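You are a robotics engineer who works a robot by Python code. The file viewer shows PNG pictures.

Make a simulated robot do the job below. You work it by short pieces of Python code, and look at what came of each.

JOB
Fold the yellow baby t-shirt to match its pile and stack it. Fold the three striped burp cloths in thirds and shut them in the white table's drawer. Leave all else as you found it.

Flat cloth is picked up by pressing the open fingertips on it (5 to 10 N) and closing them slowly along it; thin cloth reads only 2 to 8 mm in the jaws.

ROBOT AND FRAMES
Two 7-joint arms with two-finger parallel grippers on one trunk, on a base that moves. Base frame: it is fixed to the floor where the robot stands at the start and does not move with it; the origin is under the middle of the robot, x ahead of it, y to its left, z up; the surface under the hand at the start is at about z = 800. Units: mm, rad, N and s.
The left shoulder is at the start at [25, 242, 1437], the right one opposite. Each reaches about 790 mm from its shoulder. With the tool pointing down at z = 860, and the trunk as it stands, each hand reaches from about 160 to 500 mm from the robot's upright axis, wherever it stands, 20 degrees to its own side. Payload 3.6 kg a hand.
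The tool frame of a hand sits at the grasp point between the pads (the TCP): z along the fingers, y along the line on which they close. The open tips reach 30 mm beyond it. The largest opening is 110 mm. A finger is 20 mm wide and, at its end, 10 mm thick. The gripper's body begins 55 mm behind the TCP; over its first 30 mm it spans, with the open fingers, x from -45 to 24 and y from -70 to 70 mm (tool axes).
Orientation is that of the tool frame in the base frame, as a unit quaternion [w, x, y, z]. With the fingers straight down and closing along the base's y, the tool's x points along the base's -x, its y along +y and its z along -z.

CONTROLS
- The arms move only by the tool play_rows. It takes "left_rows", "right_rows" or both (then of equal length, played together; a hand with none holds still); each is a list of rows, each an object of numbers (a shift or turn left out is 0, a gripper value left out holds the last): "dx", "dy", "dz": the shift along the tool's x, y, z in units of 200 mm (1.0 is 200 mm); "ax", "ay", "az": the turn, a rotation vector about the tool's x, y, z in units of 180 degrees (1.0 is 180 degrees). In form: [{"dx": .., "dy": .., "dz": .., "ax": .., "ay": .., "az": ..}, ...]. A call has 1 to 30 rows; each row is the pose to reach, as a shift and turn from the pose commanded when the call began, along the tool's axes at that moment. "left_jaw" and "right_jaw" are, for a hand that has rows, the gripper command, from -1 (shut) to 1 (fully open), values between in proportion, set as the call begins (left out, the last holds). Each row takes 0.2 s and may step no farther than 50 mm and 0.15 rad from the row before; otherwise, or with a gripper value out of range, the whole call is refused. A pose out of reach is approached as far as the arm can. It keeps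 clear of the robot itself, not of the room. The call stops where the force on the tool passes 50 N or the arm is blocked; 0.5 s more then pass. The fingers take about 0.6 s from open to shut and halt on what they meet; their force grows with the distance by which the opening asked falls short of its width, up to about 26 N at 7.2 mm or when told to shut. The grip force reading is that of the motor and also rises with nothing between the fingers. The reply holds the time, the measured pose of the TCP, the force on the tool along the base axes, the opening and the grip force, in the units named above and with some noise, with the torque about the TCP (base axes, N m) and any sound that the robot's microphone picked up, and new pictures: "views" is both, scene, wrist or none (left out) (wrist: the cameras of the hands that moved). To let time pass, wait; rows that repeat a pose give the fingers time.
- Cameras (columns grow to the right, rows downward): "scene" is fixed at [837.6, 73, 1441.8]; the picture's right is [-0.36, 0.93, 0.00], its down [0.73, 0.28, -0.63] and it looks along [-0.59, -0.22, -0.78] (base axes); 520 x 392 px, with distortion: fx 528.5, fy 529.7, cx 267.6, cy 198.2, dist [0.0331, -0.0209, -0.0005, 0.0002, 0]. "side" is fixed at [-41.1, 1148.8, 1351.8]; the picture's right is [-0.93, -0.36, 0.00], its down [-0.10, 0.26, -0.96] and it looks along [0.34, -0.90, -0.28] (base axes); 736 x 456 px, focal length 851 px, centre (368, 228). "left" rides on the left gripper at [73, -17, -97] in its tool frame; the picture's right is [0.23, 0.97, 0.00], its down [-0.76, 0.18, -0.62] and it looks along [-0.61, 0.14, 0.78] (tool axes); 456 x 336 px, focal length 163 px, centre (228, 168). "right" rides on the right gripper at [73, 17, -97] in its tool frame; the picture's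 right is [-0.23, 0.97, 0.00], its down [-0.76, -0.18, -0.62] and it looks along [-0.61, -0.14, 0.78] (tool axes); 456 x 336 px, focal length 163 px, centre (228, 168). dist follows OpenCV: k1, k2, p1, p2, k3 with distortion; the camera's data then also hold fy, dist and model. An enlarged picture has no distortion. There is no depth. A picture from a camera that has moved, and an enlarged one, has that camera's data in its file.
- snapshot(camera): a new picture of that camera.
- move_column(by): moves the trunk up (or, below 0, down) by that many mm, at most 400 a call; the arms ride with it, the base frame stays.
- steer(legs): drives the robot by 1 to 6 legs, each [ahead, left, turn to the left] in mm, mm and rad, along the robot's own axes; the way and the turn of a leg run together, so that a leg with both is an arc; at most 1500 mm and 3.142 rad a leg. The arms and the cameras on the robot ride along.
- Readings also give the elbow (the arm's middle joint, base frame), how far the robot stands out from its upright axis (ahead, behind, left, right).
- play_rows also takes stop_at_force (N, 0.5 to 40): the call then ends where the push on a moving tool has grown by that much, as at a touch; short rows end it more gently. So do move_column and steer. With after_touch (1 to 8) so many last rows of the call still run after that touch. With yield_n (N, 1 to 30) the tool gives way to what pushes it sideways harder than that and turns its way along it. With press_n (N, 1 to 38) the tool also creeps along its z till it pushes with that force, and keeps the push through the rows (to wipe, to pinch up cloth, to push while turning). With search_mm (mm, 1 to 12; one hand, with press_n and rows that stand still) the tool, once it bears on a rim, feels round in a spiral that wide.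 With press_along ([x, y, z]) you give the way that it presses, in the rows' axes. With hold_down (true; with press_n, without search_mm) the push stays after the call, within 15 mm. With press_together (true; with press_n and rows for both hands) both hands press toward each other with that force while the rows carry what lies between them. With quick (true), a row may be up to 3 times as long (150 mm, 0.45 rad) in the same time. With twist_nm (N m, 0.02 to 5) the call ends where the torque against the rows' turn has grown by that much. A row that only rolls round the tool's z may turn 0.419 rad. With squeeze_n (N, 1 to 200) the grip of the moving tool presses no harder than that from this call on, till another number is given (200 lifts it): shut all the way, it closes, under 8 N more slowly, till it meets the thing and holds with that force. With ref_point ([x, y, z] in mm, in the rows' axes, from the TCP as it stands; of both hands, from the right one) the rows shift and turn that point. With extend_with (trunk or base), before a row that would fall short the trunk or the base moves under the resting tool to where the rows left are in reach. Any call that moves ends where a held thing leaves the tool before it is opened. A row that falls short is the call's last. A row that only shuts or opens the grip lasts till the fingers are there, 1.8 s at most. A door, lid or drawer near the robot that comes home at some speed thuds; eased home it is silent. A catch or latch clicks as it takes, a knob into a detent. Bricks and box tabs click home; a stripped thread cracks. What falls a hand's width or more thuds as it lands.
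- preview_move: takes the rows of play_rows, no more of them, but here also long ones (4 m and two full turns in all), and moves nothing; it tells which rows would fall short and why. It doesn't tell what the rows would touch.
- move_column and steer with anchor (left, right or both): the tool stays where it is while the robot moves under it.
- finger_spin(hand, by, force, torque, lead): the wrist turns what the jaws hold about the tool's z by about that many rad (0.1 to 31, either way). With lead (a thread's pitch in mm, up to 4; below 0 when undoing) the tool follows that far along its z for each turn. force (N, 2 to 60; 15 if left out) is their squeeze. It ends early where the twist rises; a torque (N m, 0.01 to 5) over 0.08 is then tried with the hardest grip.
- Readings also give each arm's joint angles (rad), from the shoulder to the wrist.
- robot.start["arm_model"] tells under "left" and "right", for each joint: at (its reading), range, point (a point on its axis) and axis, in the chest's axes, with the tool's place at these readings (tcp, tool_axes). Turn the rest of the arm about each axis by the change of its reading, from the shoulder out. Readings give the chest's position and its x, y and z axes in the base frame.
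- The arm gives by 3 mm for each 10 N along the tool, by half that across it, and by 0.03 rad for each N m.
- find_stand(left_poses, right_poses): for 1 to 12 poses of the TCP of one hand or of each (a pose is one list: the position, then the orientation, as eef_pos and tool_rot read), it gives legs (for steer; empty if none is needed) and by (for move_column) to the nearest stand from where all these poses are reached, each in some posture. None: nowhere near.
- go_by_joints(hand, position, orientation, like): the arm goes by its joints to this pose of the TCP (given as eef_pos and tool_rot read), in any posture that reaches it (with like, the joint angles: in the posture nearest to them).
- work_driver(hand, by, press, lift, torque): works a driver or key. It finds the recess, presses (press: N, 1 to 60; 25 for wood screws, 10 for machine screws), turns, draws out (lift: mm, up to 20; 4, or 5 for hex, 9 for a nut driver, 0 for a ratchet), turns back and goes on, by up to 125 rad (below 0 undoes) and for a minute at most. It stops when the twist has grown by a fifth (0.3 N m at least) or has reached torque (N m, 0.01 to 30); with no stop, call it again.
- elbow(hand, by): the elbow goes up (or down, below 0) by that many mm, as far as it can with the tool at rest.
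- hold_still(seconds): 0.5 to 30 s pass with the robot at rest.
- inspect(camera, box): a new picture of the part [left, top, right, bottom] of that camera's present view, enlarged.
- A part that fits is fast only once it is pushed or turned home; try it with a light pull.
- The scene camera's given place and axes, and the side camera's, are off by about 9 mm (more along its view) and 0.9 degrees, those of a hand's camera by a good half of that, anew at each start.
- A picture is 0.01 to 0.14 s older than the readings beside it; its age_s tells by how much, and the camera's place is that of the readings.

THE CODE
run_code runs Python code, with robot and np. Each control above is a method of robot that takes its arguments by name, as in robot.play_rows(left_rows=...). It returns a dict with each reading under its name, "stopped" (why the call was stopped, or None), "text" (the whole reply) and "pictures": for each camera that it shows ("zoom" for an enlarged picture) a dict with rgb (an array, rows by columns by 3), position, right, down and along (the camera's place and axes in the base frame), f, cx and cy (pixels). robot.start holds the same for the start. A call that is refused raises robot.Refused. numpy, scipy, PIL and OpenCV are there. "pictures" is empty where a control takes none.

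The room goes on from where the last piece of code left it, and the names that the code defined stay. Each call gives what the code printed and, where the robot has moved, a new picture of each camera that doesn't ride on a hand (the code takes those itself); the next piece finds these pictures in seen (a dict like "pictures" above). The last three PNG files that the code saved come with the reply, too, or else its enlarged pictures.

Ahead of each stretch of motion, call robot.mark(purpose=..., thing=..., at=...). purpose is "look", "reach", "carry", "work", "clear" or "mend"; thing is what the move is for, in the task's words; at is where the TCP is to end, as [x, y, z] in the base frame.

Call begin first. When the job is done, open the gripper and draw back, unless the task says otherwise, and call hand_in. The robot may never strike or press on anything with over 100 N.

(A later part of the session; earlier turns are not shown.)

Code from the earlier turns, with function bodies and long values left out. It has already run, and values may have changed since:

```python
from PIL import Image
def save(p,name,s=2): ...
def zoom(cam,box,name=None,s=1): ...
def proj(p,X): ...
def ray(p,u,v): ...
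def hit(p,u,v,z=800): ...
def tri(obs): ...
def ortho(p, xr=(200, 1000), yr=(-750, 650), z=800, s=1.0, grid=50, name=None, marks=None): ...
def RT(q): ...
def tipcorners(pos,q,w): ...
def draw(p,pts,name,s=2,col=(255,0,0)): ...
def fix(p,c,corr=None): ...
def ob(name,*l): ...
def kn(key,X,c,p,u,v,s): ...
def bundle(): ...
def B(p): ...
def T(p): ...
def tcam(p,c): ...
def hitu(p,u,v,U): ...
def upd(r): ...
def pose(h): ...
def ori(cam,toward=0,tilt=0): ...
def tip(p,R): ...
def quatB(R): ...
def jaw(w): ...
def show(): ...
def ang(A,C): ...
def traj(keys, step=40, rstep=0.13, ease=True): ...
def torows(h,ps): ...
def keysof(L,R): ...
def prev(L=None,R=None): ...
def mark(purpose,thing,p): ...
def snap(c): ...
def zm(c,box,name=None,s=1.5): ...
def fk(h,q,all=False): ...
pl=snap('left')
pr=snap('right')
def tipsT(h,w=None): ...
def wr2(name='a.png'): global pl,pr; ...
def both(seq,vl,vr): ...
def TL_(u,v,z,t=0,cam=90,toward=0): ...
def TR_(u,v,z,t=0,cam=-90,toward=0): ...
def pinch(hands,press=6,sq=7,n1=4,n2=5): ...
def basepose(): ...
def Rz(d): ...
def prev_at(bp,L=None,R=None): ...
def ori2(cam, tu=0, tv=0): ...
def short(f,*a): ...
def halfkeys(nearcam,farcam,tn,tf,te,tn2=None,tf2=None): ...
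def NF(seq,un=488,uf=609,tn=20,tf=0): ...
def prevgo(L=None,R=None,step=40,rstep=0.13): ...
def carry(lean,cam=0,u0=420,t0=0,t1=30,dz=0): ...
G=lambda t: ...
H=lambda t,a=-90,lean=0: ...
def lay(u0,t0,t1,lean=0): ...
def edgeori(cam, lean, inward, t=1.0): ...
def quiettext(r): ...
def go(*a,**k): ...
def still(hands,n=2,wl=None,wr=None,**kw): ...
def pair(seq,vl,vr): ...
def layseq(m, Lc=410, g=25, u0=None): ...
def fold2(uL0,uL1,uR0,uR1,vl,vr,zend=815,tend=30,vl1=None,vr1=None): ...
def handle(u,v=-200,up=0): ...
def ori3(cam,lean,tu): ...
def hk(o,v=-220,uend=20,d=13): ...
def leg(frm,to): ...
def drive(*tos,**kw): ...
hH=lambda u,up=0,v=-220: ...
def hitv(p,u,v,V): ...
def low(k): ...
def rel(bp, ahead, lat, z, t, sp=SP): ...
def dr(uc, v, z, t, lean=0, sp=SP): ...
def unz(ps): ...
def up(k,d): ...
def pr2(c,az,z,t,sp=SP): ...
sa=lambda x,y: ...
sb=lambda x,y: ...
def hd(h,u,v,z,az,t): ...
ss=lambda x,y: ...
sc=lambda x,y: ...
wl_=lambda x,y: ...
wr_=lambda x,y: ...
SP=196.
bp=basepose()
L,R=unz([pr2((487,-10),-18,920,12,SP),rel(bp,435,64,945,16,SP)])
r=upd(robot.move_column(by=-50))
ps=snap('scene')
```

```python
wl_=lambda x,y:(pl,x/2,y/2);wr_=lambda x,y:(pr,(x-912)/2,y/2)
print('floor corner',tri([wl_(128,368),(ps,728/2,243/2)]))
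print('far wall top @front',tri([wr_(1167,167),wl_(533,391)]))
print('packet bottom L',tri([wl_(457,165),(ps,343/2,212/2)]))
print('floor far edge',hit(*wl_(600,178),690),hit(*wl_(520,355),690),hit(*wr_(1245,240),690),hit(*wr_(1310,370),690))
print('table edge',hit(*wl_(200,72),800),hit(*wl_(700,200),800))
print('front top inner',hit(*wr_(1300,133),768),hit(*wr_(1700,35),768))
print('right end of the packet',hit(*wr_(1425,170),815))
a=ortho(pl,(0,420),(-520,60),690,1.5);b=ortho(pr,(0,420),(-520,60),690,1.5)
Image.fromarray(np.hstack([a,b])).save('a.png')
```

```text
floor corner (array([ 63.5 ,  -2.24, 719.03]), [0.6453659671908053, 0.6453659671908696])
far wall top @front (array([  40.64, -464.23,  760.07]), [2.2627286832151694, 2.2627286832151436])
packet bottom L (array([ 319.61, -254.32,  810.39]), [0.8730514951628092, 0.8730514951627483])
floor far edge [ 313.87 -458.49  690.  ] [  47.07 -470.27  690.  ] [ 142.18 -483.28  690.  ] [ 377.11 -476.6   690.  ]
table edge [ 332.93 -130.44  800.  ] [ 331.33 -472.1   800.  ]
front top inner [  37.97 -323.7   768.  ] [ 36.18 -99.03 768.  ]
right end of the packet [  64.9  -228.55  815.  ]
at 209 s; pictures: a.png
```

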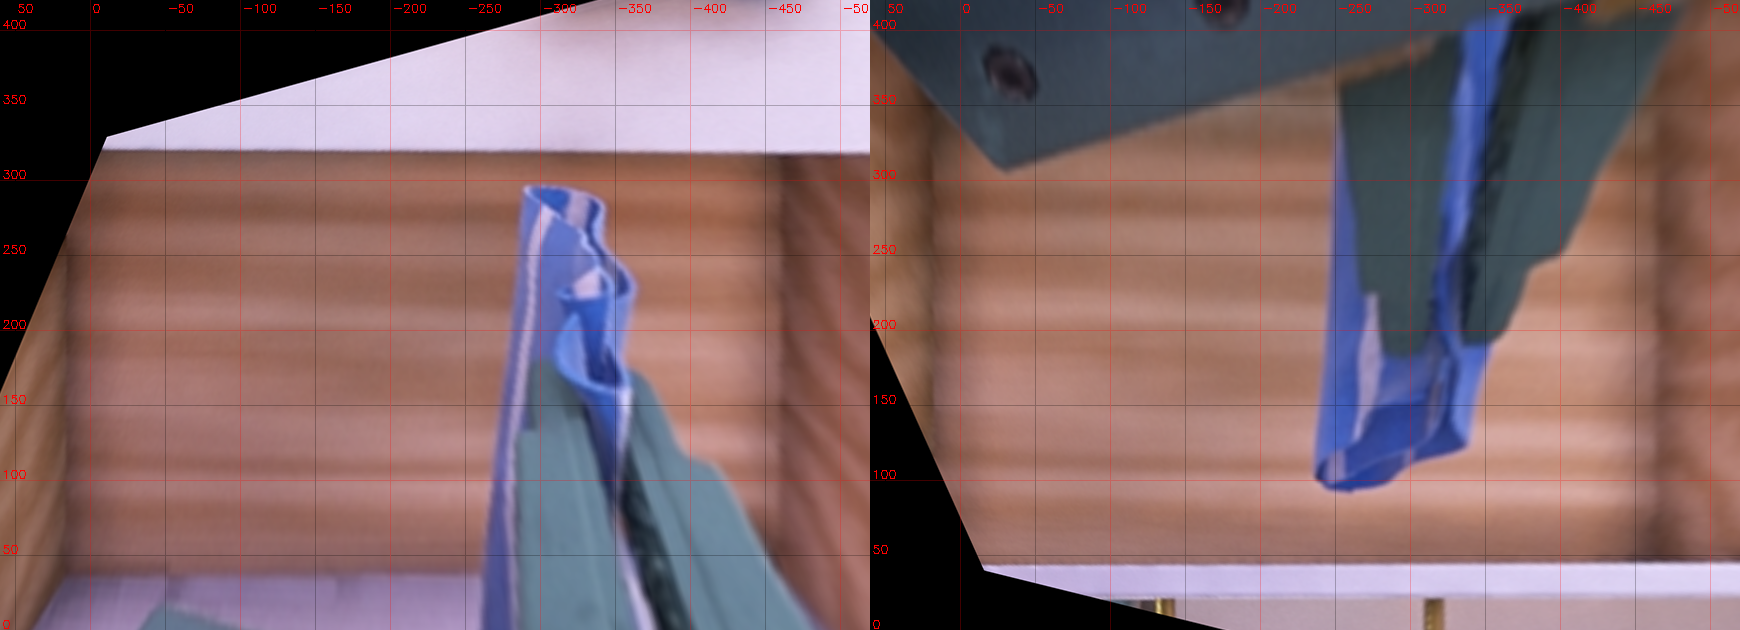

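```python
L,R=unz([dr(179,-330,865,24,7,SP),dr(176,-405,803,30,14,SP),dr(176,-402,765,30,16,SP),dr(176,-373,728,27,18,SP),dr(176,-347,704,16,18,SP)])
if prevgo(L,R):
    go(L,R,step=[35,35,25,22,18])
    wr2('c.png');zm('scene',(70,0,290,160),'a.png',2)
```

```text
10 rows: every row is in reach
left tcp [ 264.6 -338.2  730.9] tip [ 273.8 -346.1  703.5] z [ 0.31 -0.26 -0.91] x [0.95 0.08 0.3 ] w 5.4 gf 15.6 F [-1.7  0.1  1.1] q [ 0.93  0.02 -1.46  0.62  0.92 -1.28 -0.25] el [ 340.  -86. 1062.]
right tcp [  77.5 -338.8  733.4] tip [  77.5 -347.2  704.6] z [ 0.   -0.28 -0.96] x [-1. -0. -0.] w 6.8 gf 5.2 F [1.6 0.1 0. ] q [ 0.66 -0.28 -0.24  0.62  2.6   1.17  1.71] el [ -29.  -43. 1034.]
t 212.5 base [115. 196.   0.] -89.1 chest z 1269.2 stopped None
at 213 s; pictures: scene, side, c.png, a.png
```

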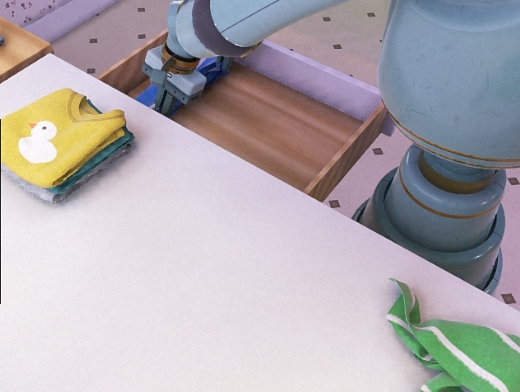

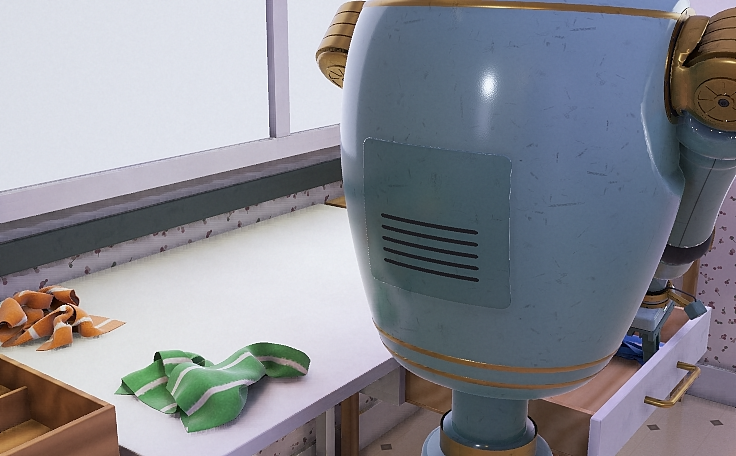

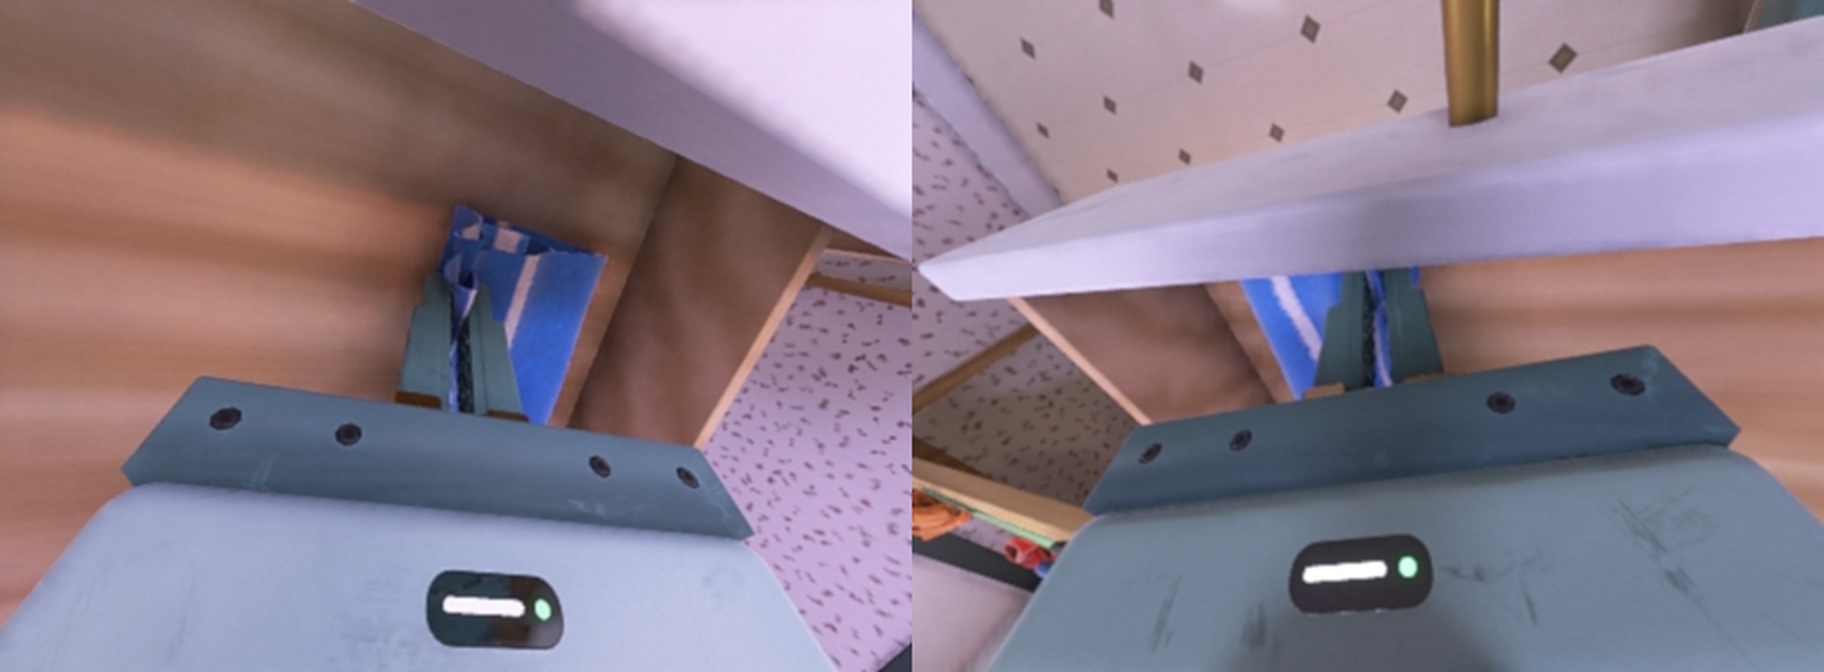

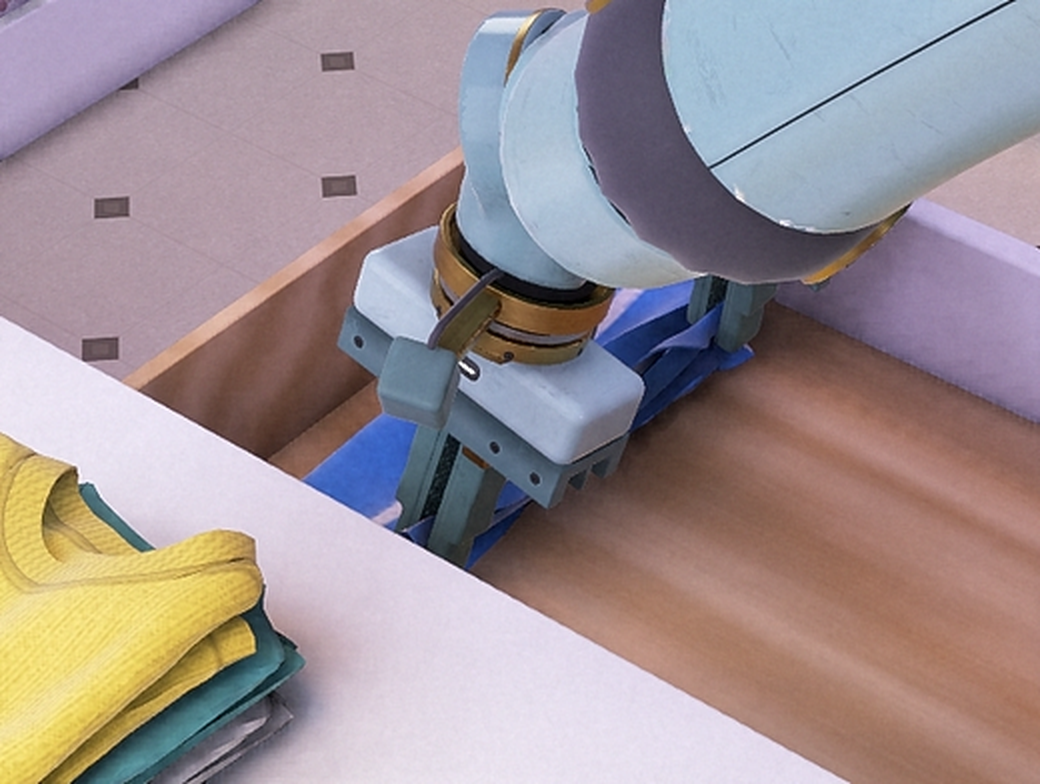

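```python
L,R=unz([dr(176,-335,706,10,18,SP),dr(176,-305,707,6,18,SP),dr(176,-280,716,5,18,SP),dr(176,-262,760,5,16,SP)])
mark('clear','blue striped burp cloth',R[-1][0])
go(L,R,wl=30,wr=30,step=[12,15,20,30])
wr2('c.png');zc=zm('scene',(70,0,290,160),'a.png',2)
a=ortho(pl,(20,350),(-480,-250),697,2.5);b=ortho(pr,(20,350),(-480,-250),697,2.5)
Image.fromarray(np.hstack([a,b])).save('b.png')
```

```text
left tcp [ 265.8 -260.1  789.2] tip [ 274.1 -262.6  760.5] z [ 0.28 -0.09 -0.96] x [0.96 0.02 0.27] w 30.2 gf 0.0 F [ 0.  -0.1  0.1] q [ 0.91  0.31 -1.41  1.3   1.25 -1.82  0.04] el [ 431.  -76. 1064.]
right tcp [  78.3 -259.4  792.7] tip [  78.4 -261.9  762.8] z [ 0.   -0.08 -1.  ] x [-1. -0. -0.] w 29.9 gf 0.0 F [ 0.   0.2 -0.3] q [ 0.44 -0.16 -0.46  1.25  2.52  1.91  1.46] el [-61.  11. 990.]
t 214.4 base [115. 196.   0.] -89.1 chest z 1269.0 stopped None
at 214 s; pictures: scene, side, c.png, a.png, b.png
```

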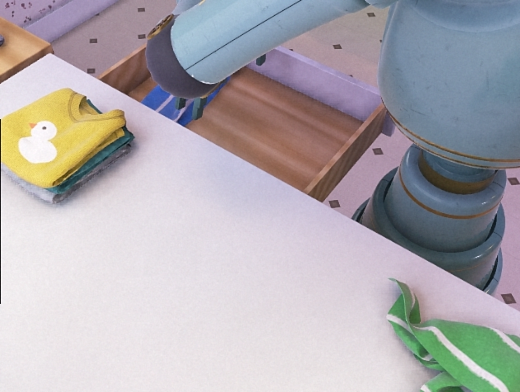

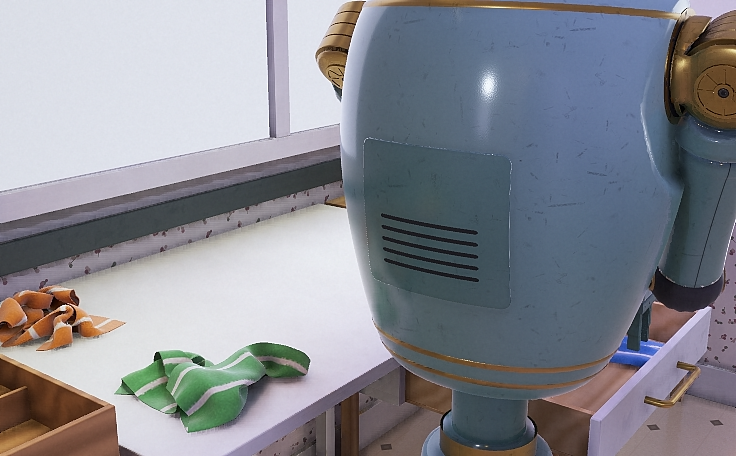

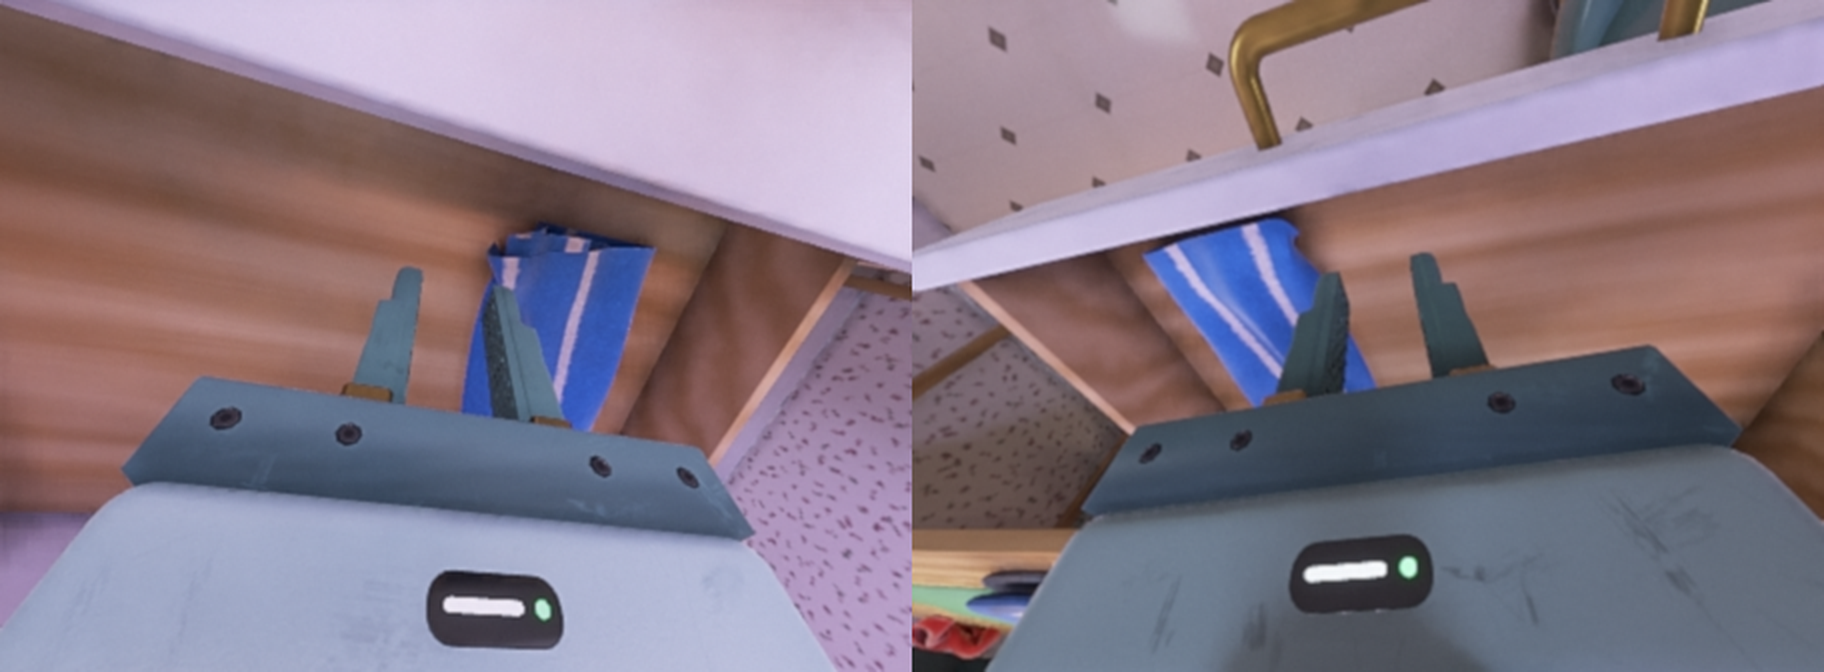

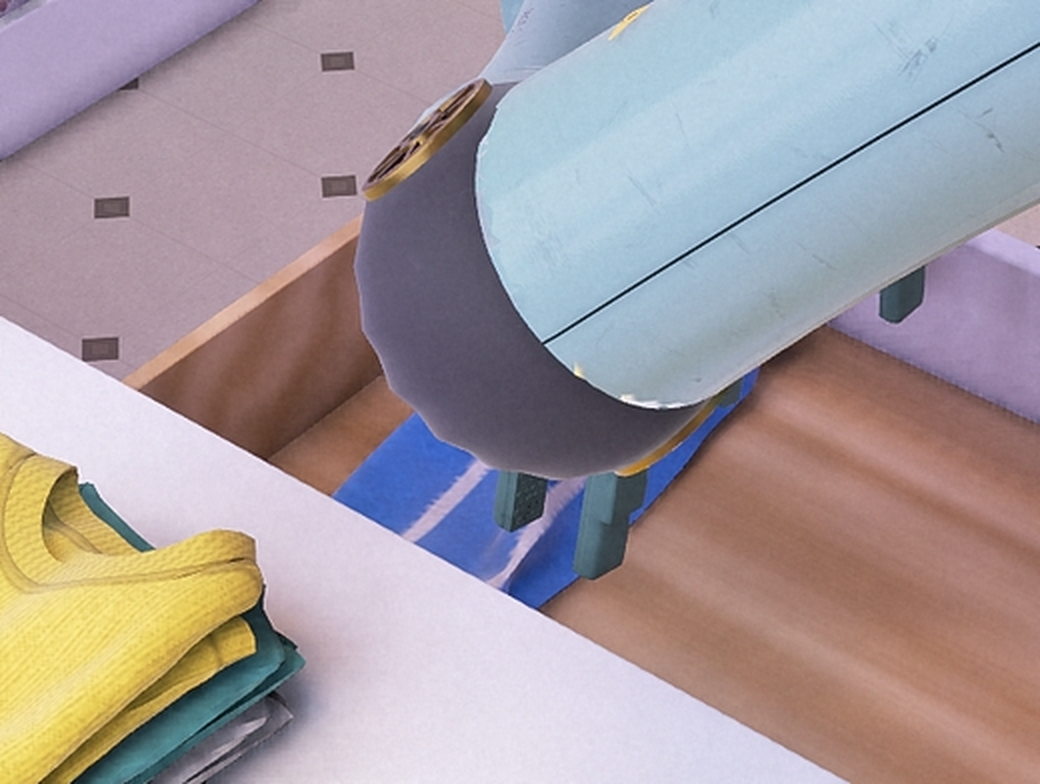

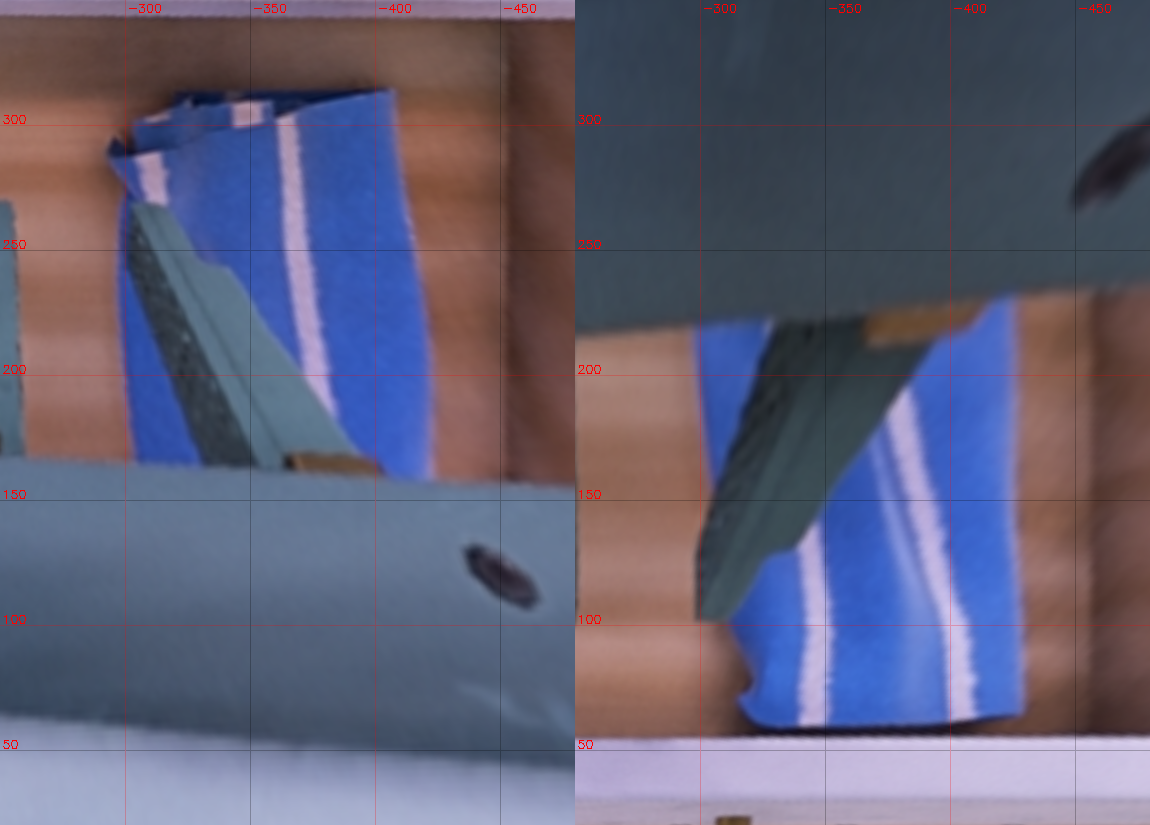

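```python
zm('left',(225,90,345,180),'a.png',2);zm('right',(100,85,240,190),'b.png',2);zm('side',(590,310,690,380),'c.png',1.2)
```

```text
at 214 s; pictures: a.png, b.png, c.png
```

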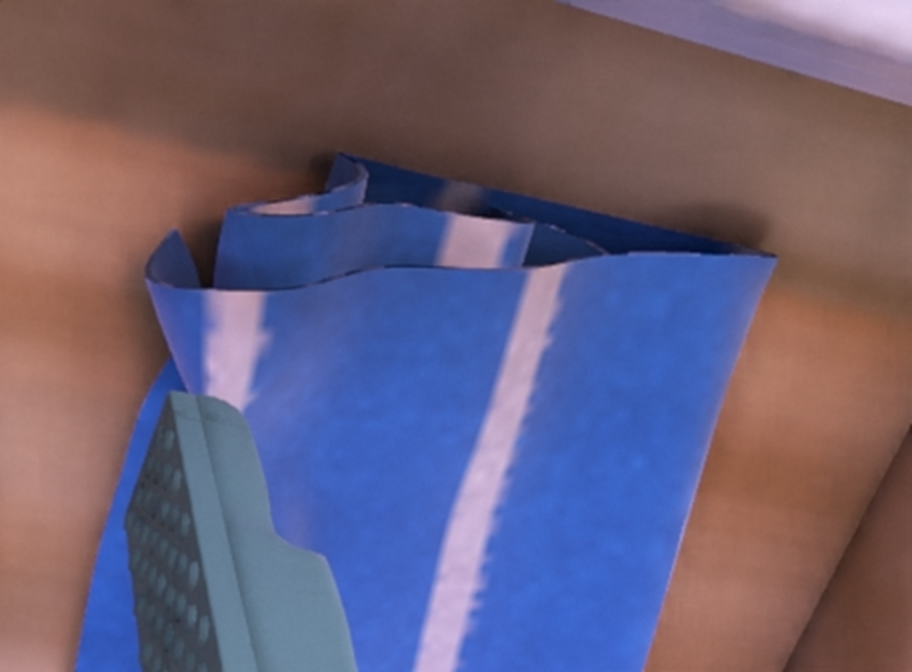

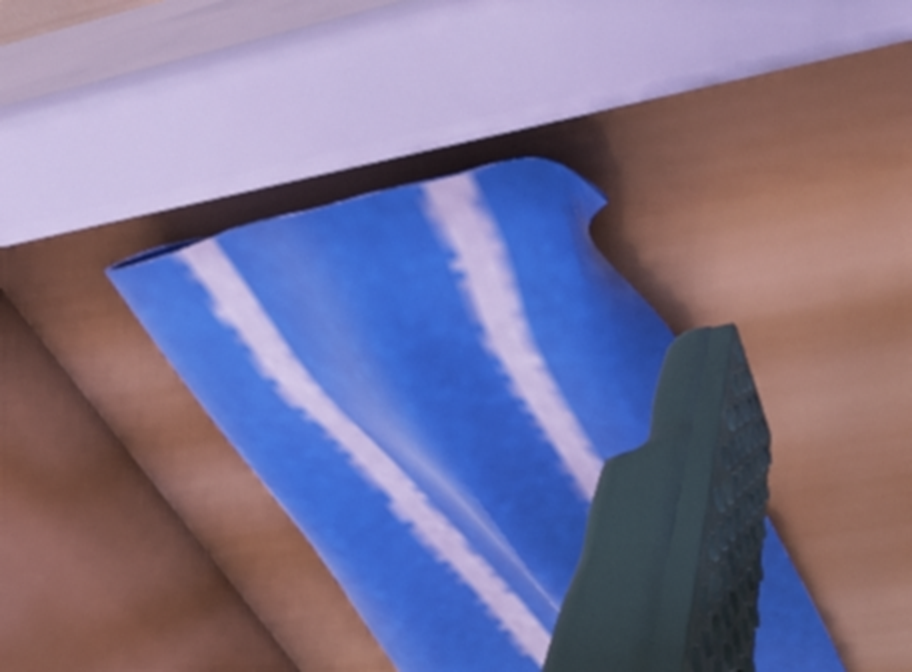

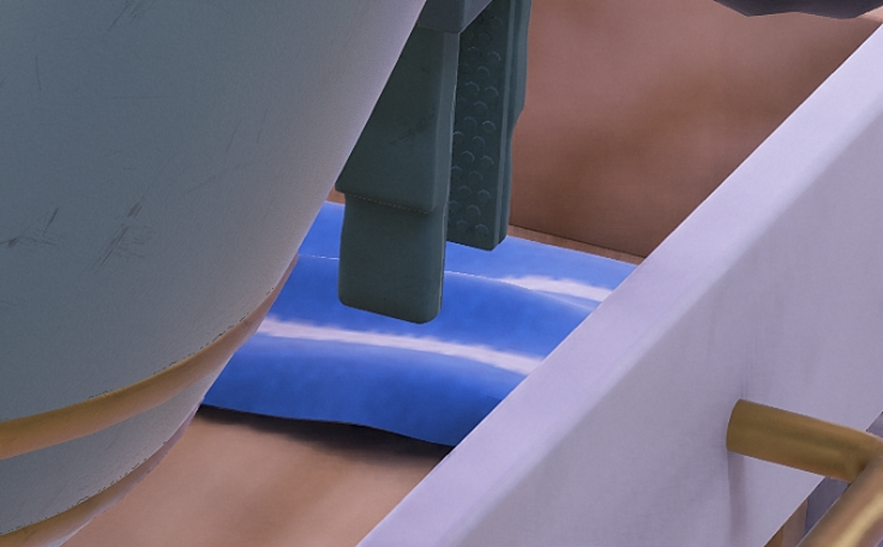

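```python
Q=Rz(-90)
sm=lambda vl,vr,z:(tip((281,vl,z+1),Q@ori3(90,16,0)),tip((80,vr,z),Q@ori2(-90,0)))
L,R=unz([sm(-305,-318,735),sm(-323,-340,715),sm(-324,-341,698)])
mark('work','blue striped burp cloth',R[-1][0])
go(L,R,wl=25,wr=25,step=[30,22,14],quiet=True)
still(['left','right'],n=2,press_n=2.5);show()
still(['left','right'],n=3,wl=66,wr=66,press_n=2.5);show()
zm('left',(170,80,340,200),'a.png',2);zm('right',(120,85,290,200),'b.png',2)
```

```text
!! left off by 19.3 0.005
!! right off by 34.2 0.008
['right hand out of reach, approached as far as the arm can: row 4 (row 4: the arm is stretched; short by 17.0 mm and 0.0 rad)']
left tcp [ 274.4 -322.3  745.5] tip [ 282.7 -322.2  716.7] z [ 0.28  0.   -0.96] x [0.96 0.   0.28] w 25.2 gf 0.2 F [0.5 0.  0.6] q [ 0.98 -0.04 -1.37  0.44  1.22 -1.45 -0.52] el [ 322.  -98. 1080.]
right tcp [  79.9 -325.6  757.1] tip [  80.  -325.6  727.1] z [ 0.  0. -1.] x [-1.    0.01 -0.  ] w 24.8 gf 0.1 F [-0.1  0.2 -0.1] q [ 0.98 -0.32 -0.24  0.16  2.79  1.29  1.63] el [ -18. -104. 1106.]
t 216.3 base [115. 196.   0.] -89.1 chest z 1269.5 stopped None
['right hand out of reach, approached as far as the arm can: row 2 (row 2: the arm is stretched; short by 0.0 mm and 0.0 rad)']
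left tcp [ 274.2 -322.6  743. ] tip [ 282.5 -322.5  714.2] z [ 0.28  0.   -0.96] x [0.96 0.   0.28] w 65.9 gf 0.0 F [0.3 0.1 0.7] q [ 0.99 -0.06 -1.36  0.4   1.22 -1.43 -0.55] el [ 316.  -97. 1081.]
right tcp [  80.5 -324.4  754.9] tip [  80.6 -324.4  724.9] z [ 0.  0. -1.] x [-1.  0. -0.] w 66.2 gf 0.1 F [-0.1  0.2 -0.1] q [ 0.96 -0.31 -0.24  0.18  2.78  1.29  1.62] el [ -19. -102. 1103.]
t 217.5 base [115. 196.   0.] -89.1 chest z 1269.5 stopped None
at 217 s; pictures: scene, side, a.png, b.png
```

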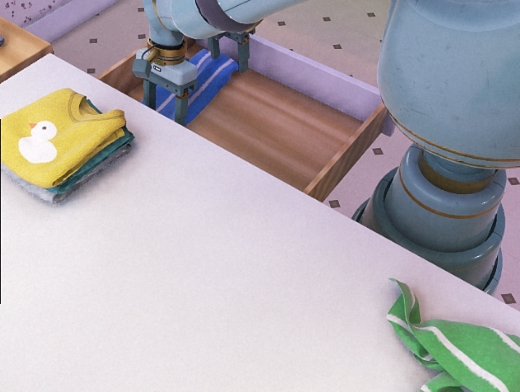

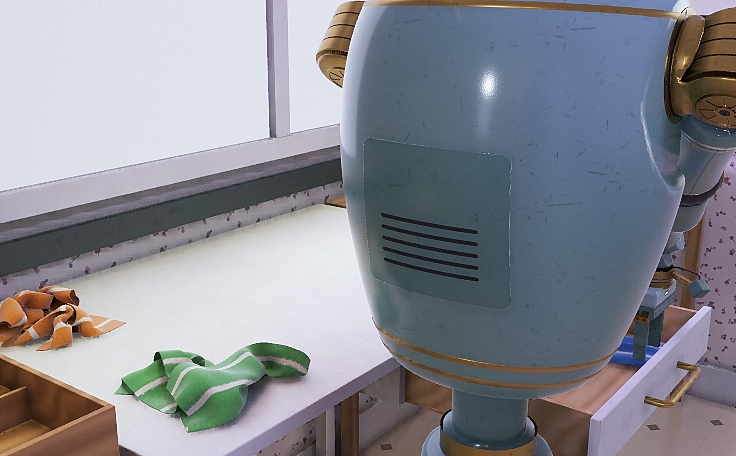

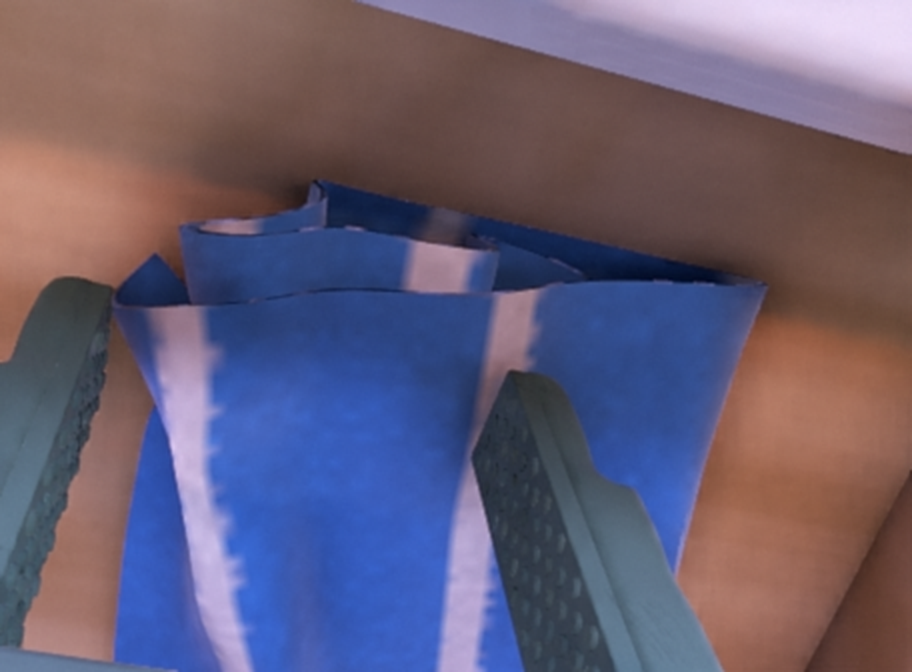

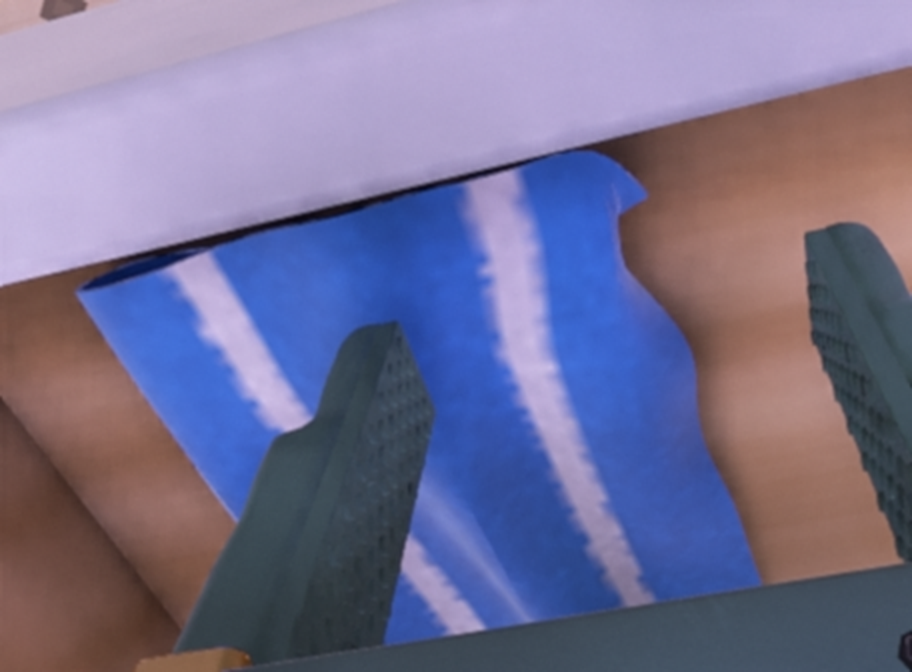

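```python
L,R=unz([sm(-324,-340,712),sm(-324,-341,697)])
print(short(prev,up(L,55),up(R,55)))
ok='every row' in short(prev,up(L,55),up(R,55))
if ok:
    r=upd(robot.move_column(by=-55,anchor='both'));print(quiettext(r))
    L,R=unz([sm(-324,-338,716),sm(-324,-341,698)])
    if prevgo(L,R):
        still(['left','right'],n=1,wl=25,wr=25)
        go(L,R,step=[22,14],quiet=True)
        still(['left','right'],n=2,press_n=2.5);show()
        zm('left',(170,80,340,200),'a.png',2);zm('right',(120,85,290,200),'b.png',2)
```

```text
every row is in reach
['right hand out of reach, approached as far as the arm can: row 1']
2 rows: left hand would fall short: row 2 (row 2: the arm is stretched; short by 9.0 mm and 0.0 rad; the last pose is in reach with the trunk moved by -100.0 mm | right hand would fall short: row 1, 2 (row 1: the arm is stretched; short by 17.0 mm and 0.0 rad; the last pose is in reach with the trunk moved by -100.0 mm
at 218 s; pictures: scene, side
```

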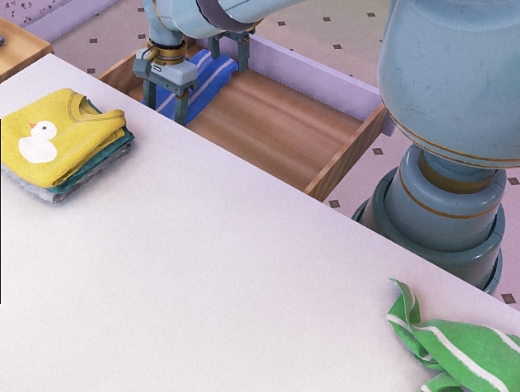

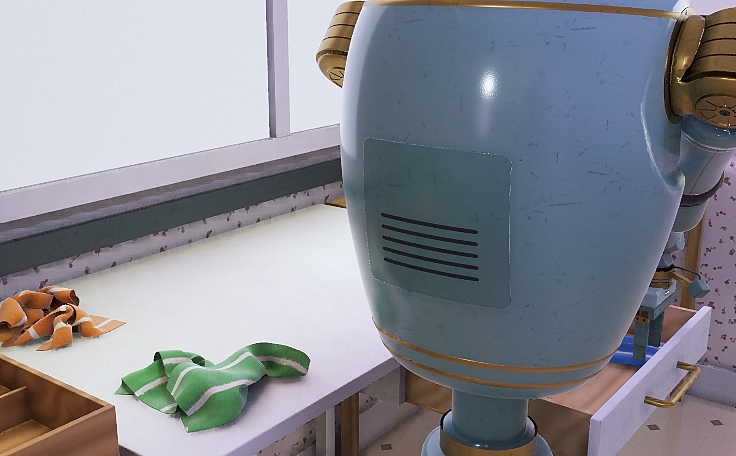

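```python
show()
L,R=unz([sm(-322,-334,778)])
go(L,R,wl=25,wr=25,step=30,quiet=True)
r=upd(robot.move_column(by=-55));print(quiettext(r))
L,R=unz([sm(-324,-341,698)])
if prevgo(L,R):
    go(L,R,step=16,quiet=True)
    still(['left','right'],n=2,press_n=2.5);show()
    zm('left',(170,80,340,200),'a.png',2);zm('right',(120,85,290,200),'b.png',2)
```

```text
left tcp [ 274.2 -322.8  743.1] tip [ 282.5 -322.8  714.3] z [ 0.28  0.   -0.96] x [0.96 0.   0.28] w 65.9 gf 0.2 F [0.4 0.  0.4] q [ 0.99 -0.06 -1.36  0.4   1.22 -1.43 -0.55] el [ 316.  -97. 1081.]
right tcp [  80.3 -324.4  754.8] tip [  80.4 -324.4  724.8] z [ 0.  0. -1.] x [-1.  0. -0.] w 66.2 gf 0.1 F [ 0.   0.2 -0.2] q [ 0.96 -0.31 -0.24  0.18  2.78  1.29  1.62] el [ -19. -102. 1103.]
t 218.2 base [115. 196.   0.] -89.1 chest z 1269.5 stopped None
[]
2 rows: every row is in reach
left tcp [ 273.8 -323.7  725.9] tip [ 282.1 -323.9  697.1] z [ 0.27 -0.01 -0.96] x [0.96 0.   0.27] w 24.5 gf 0.1 F [-0.   0.1  1.3] q [ 0.87  0.1  -1.    0.9   1.03 -1.84 -0.33] el [370. -89. 993.]
right tcp [  80.4 -340.8  729.2] tip [  80.5 -340.7  699.2] z [ 0.  0. -1.] x [-1.  0. -0.] w 25.2 gf 0.1 F [-0.1  0.6  2.9] q [ 0.83 -0.28 -0.26  0.63  2.61  1.65  1.47] el [ -29.  -86. 1003.]
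t 222.6 base [115. 196.   0.] -89.1 chest z 1213.9 stopped None
at 223 s; pictures: scene, side, a.png, b.png
```

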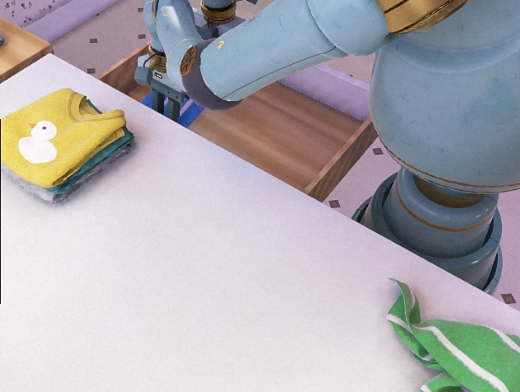

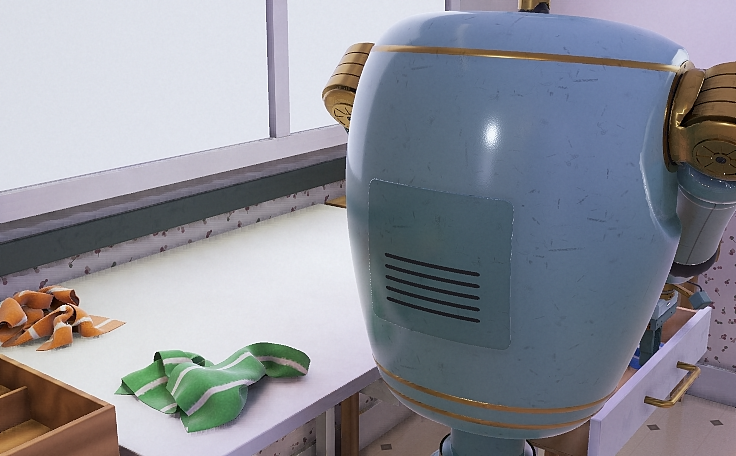

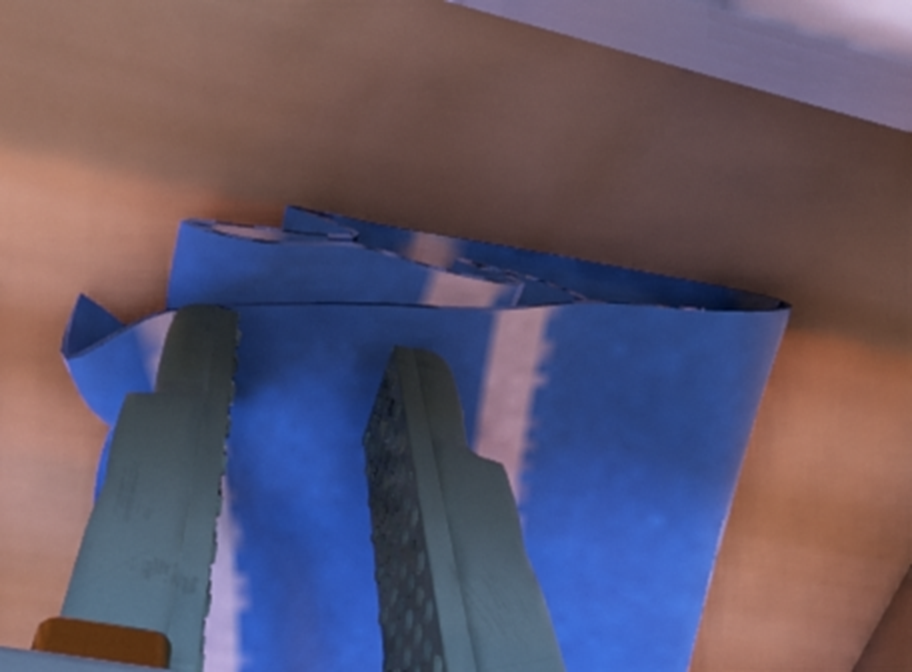

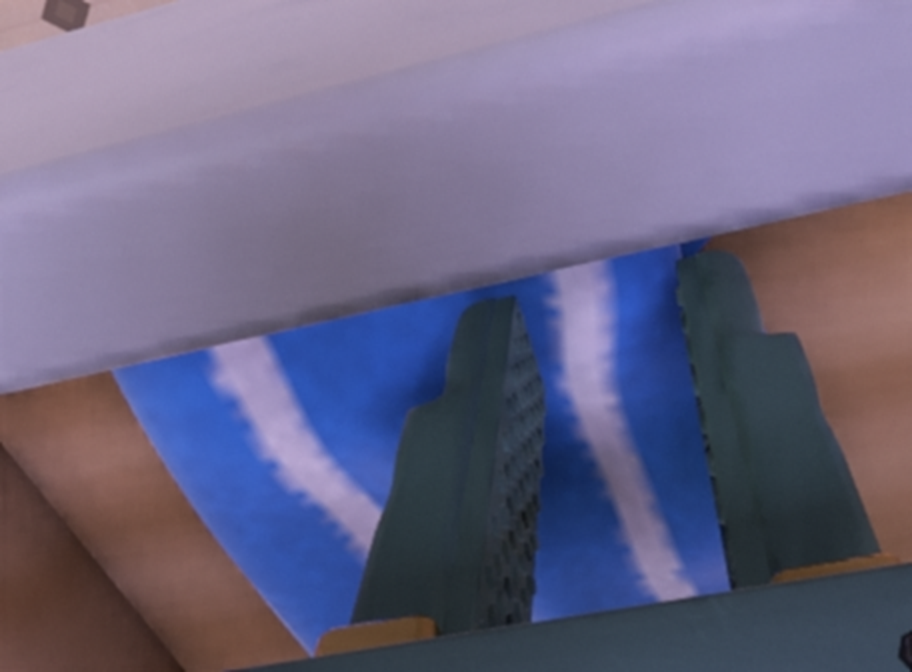

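```python
still(['left','right'],n=3,wl=62,wr=62,press_n=2.5);show()
zm('left',(150,80,340,210),'c.png',2)
L,R=unz([sm(-322,-338,735)])
mark('clear','blue striped burp cloth',R[-1][0])
go(L,R,step=25,quiet=True)
zm('left',(170,80,340,200),'a.png',2);zm('right',(120,85,290,200),'b.png',2)
```

```text
left tcp [ 273.8 -324.2  725.2] tip [ 282.  -324.4  696.4] z [ 0.27 -0.01 -0.96] x [0.96 0.   0.27] w 61.6 gf 0.1 F [0.6 0.7 2.5] q [ 0.88  0.1  -1.    0.89  1.03 -1.83 -0.33] el [369. -89. 994.]
right tcp [  80.3 -340.9  728.9] tip [  80.4 -340.9  698.9] z [ 0.  0. -1.] x [-1.  0. -0.] w 61.9 gf 0.1 F [0.2 0.3 2.2] q [ 0.83 -0.28 -0.26  0.63  2.61  1.64  1.48] el [ -29.  -86. 1003.]
t 223.6 base [115. 196.   0.] -88.9 chest z 1213.9 stopped None
at 225 s; pictures: scene, side, c.png, a.png, b.png
```

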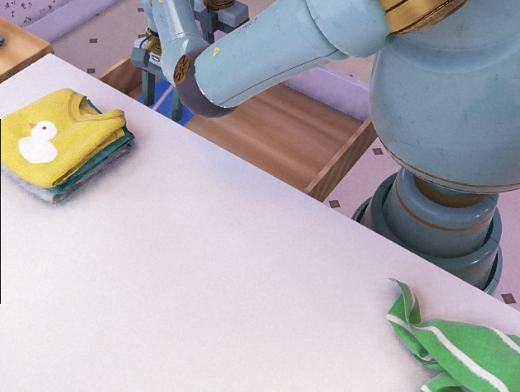

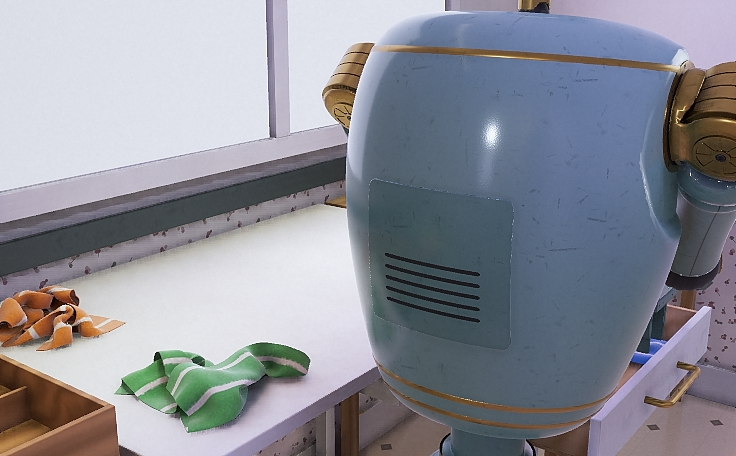

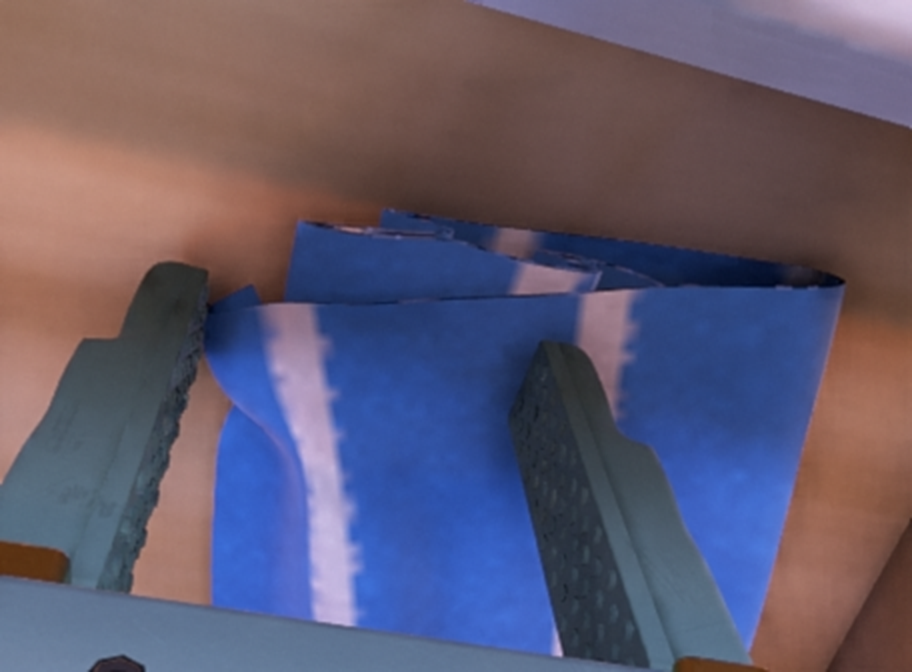

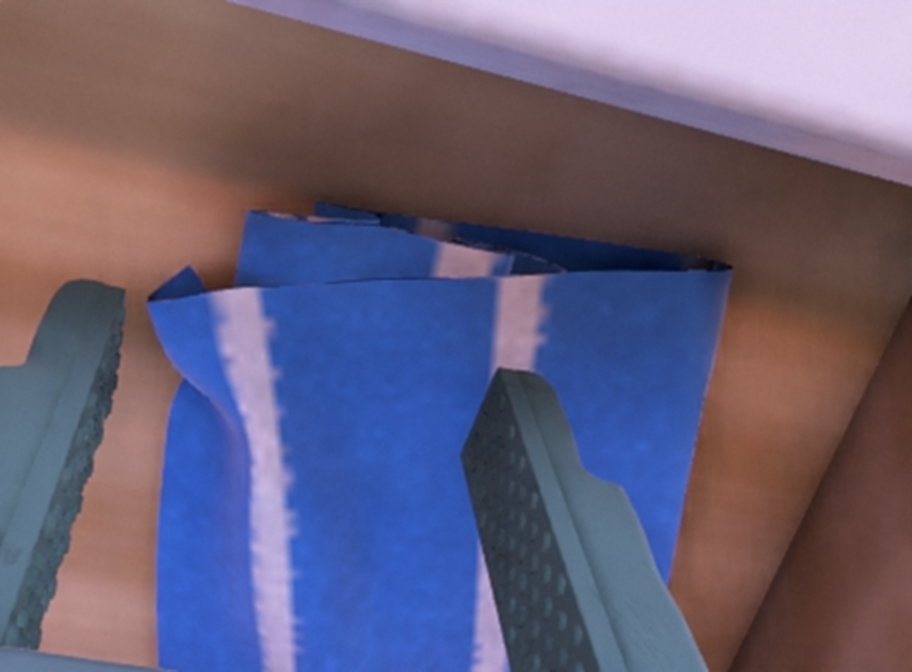

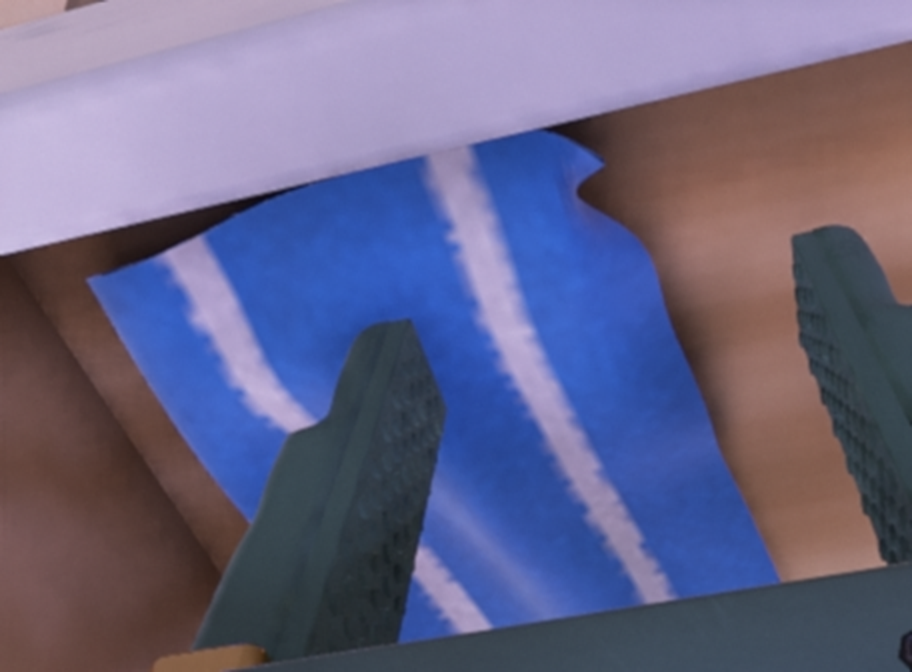

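```python
r=upd(robot.move_column(by=75));print(quiettext(r));show()
wr2('c.png');zm('side',(590,300,700,380),'a.png',1.2)
a=ortho(pl,(20,350),(-480,-250),700,2.5);b=ortho(pr,(20,350),(-480,-250),700,2.5);zc=zm('scene',(110,20,270,140));c=ortho(zc,(20,350),(-480,-250),700,2.5)
Image.fromarray(np.hstack([a,b,c])).save('b.png')
```

```text
[]
left tcp [ 273.4 -322.   837.8] tip [ 281.7 -321.9  809. ] z [ 0.28  0.   -0.96] x [ 0.96 -0.    0.28] w 61.6 gf 0.0 F [0.6 0.3 0.7] q [ 0.78  0.02 -0.71  0.92  0.88 -2.02 -0.39] el [ 350.  -66. 1066.]
right tcp [  80.9 -338.1  838.9] tip [  80.8 -338.1  808.9] z [-0. -0. -1.] x [-1.   -0.01  0.  ] w 62.3 gf 0.0 F [-0.1  0.2  0. ] q [ 0.82 -0.27 -0.29  0.68  2.6   1.76  1.43] el [ -31.  -76. 1089.]
t 226.2 base [115. 196.   0.] -89.1 chest z 1289.2 stopped None
at 226 s; pictures: scene, side, c.png, a.png, b.png
```

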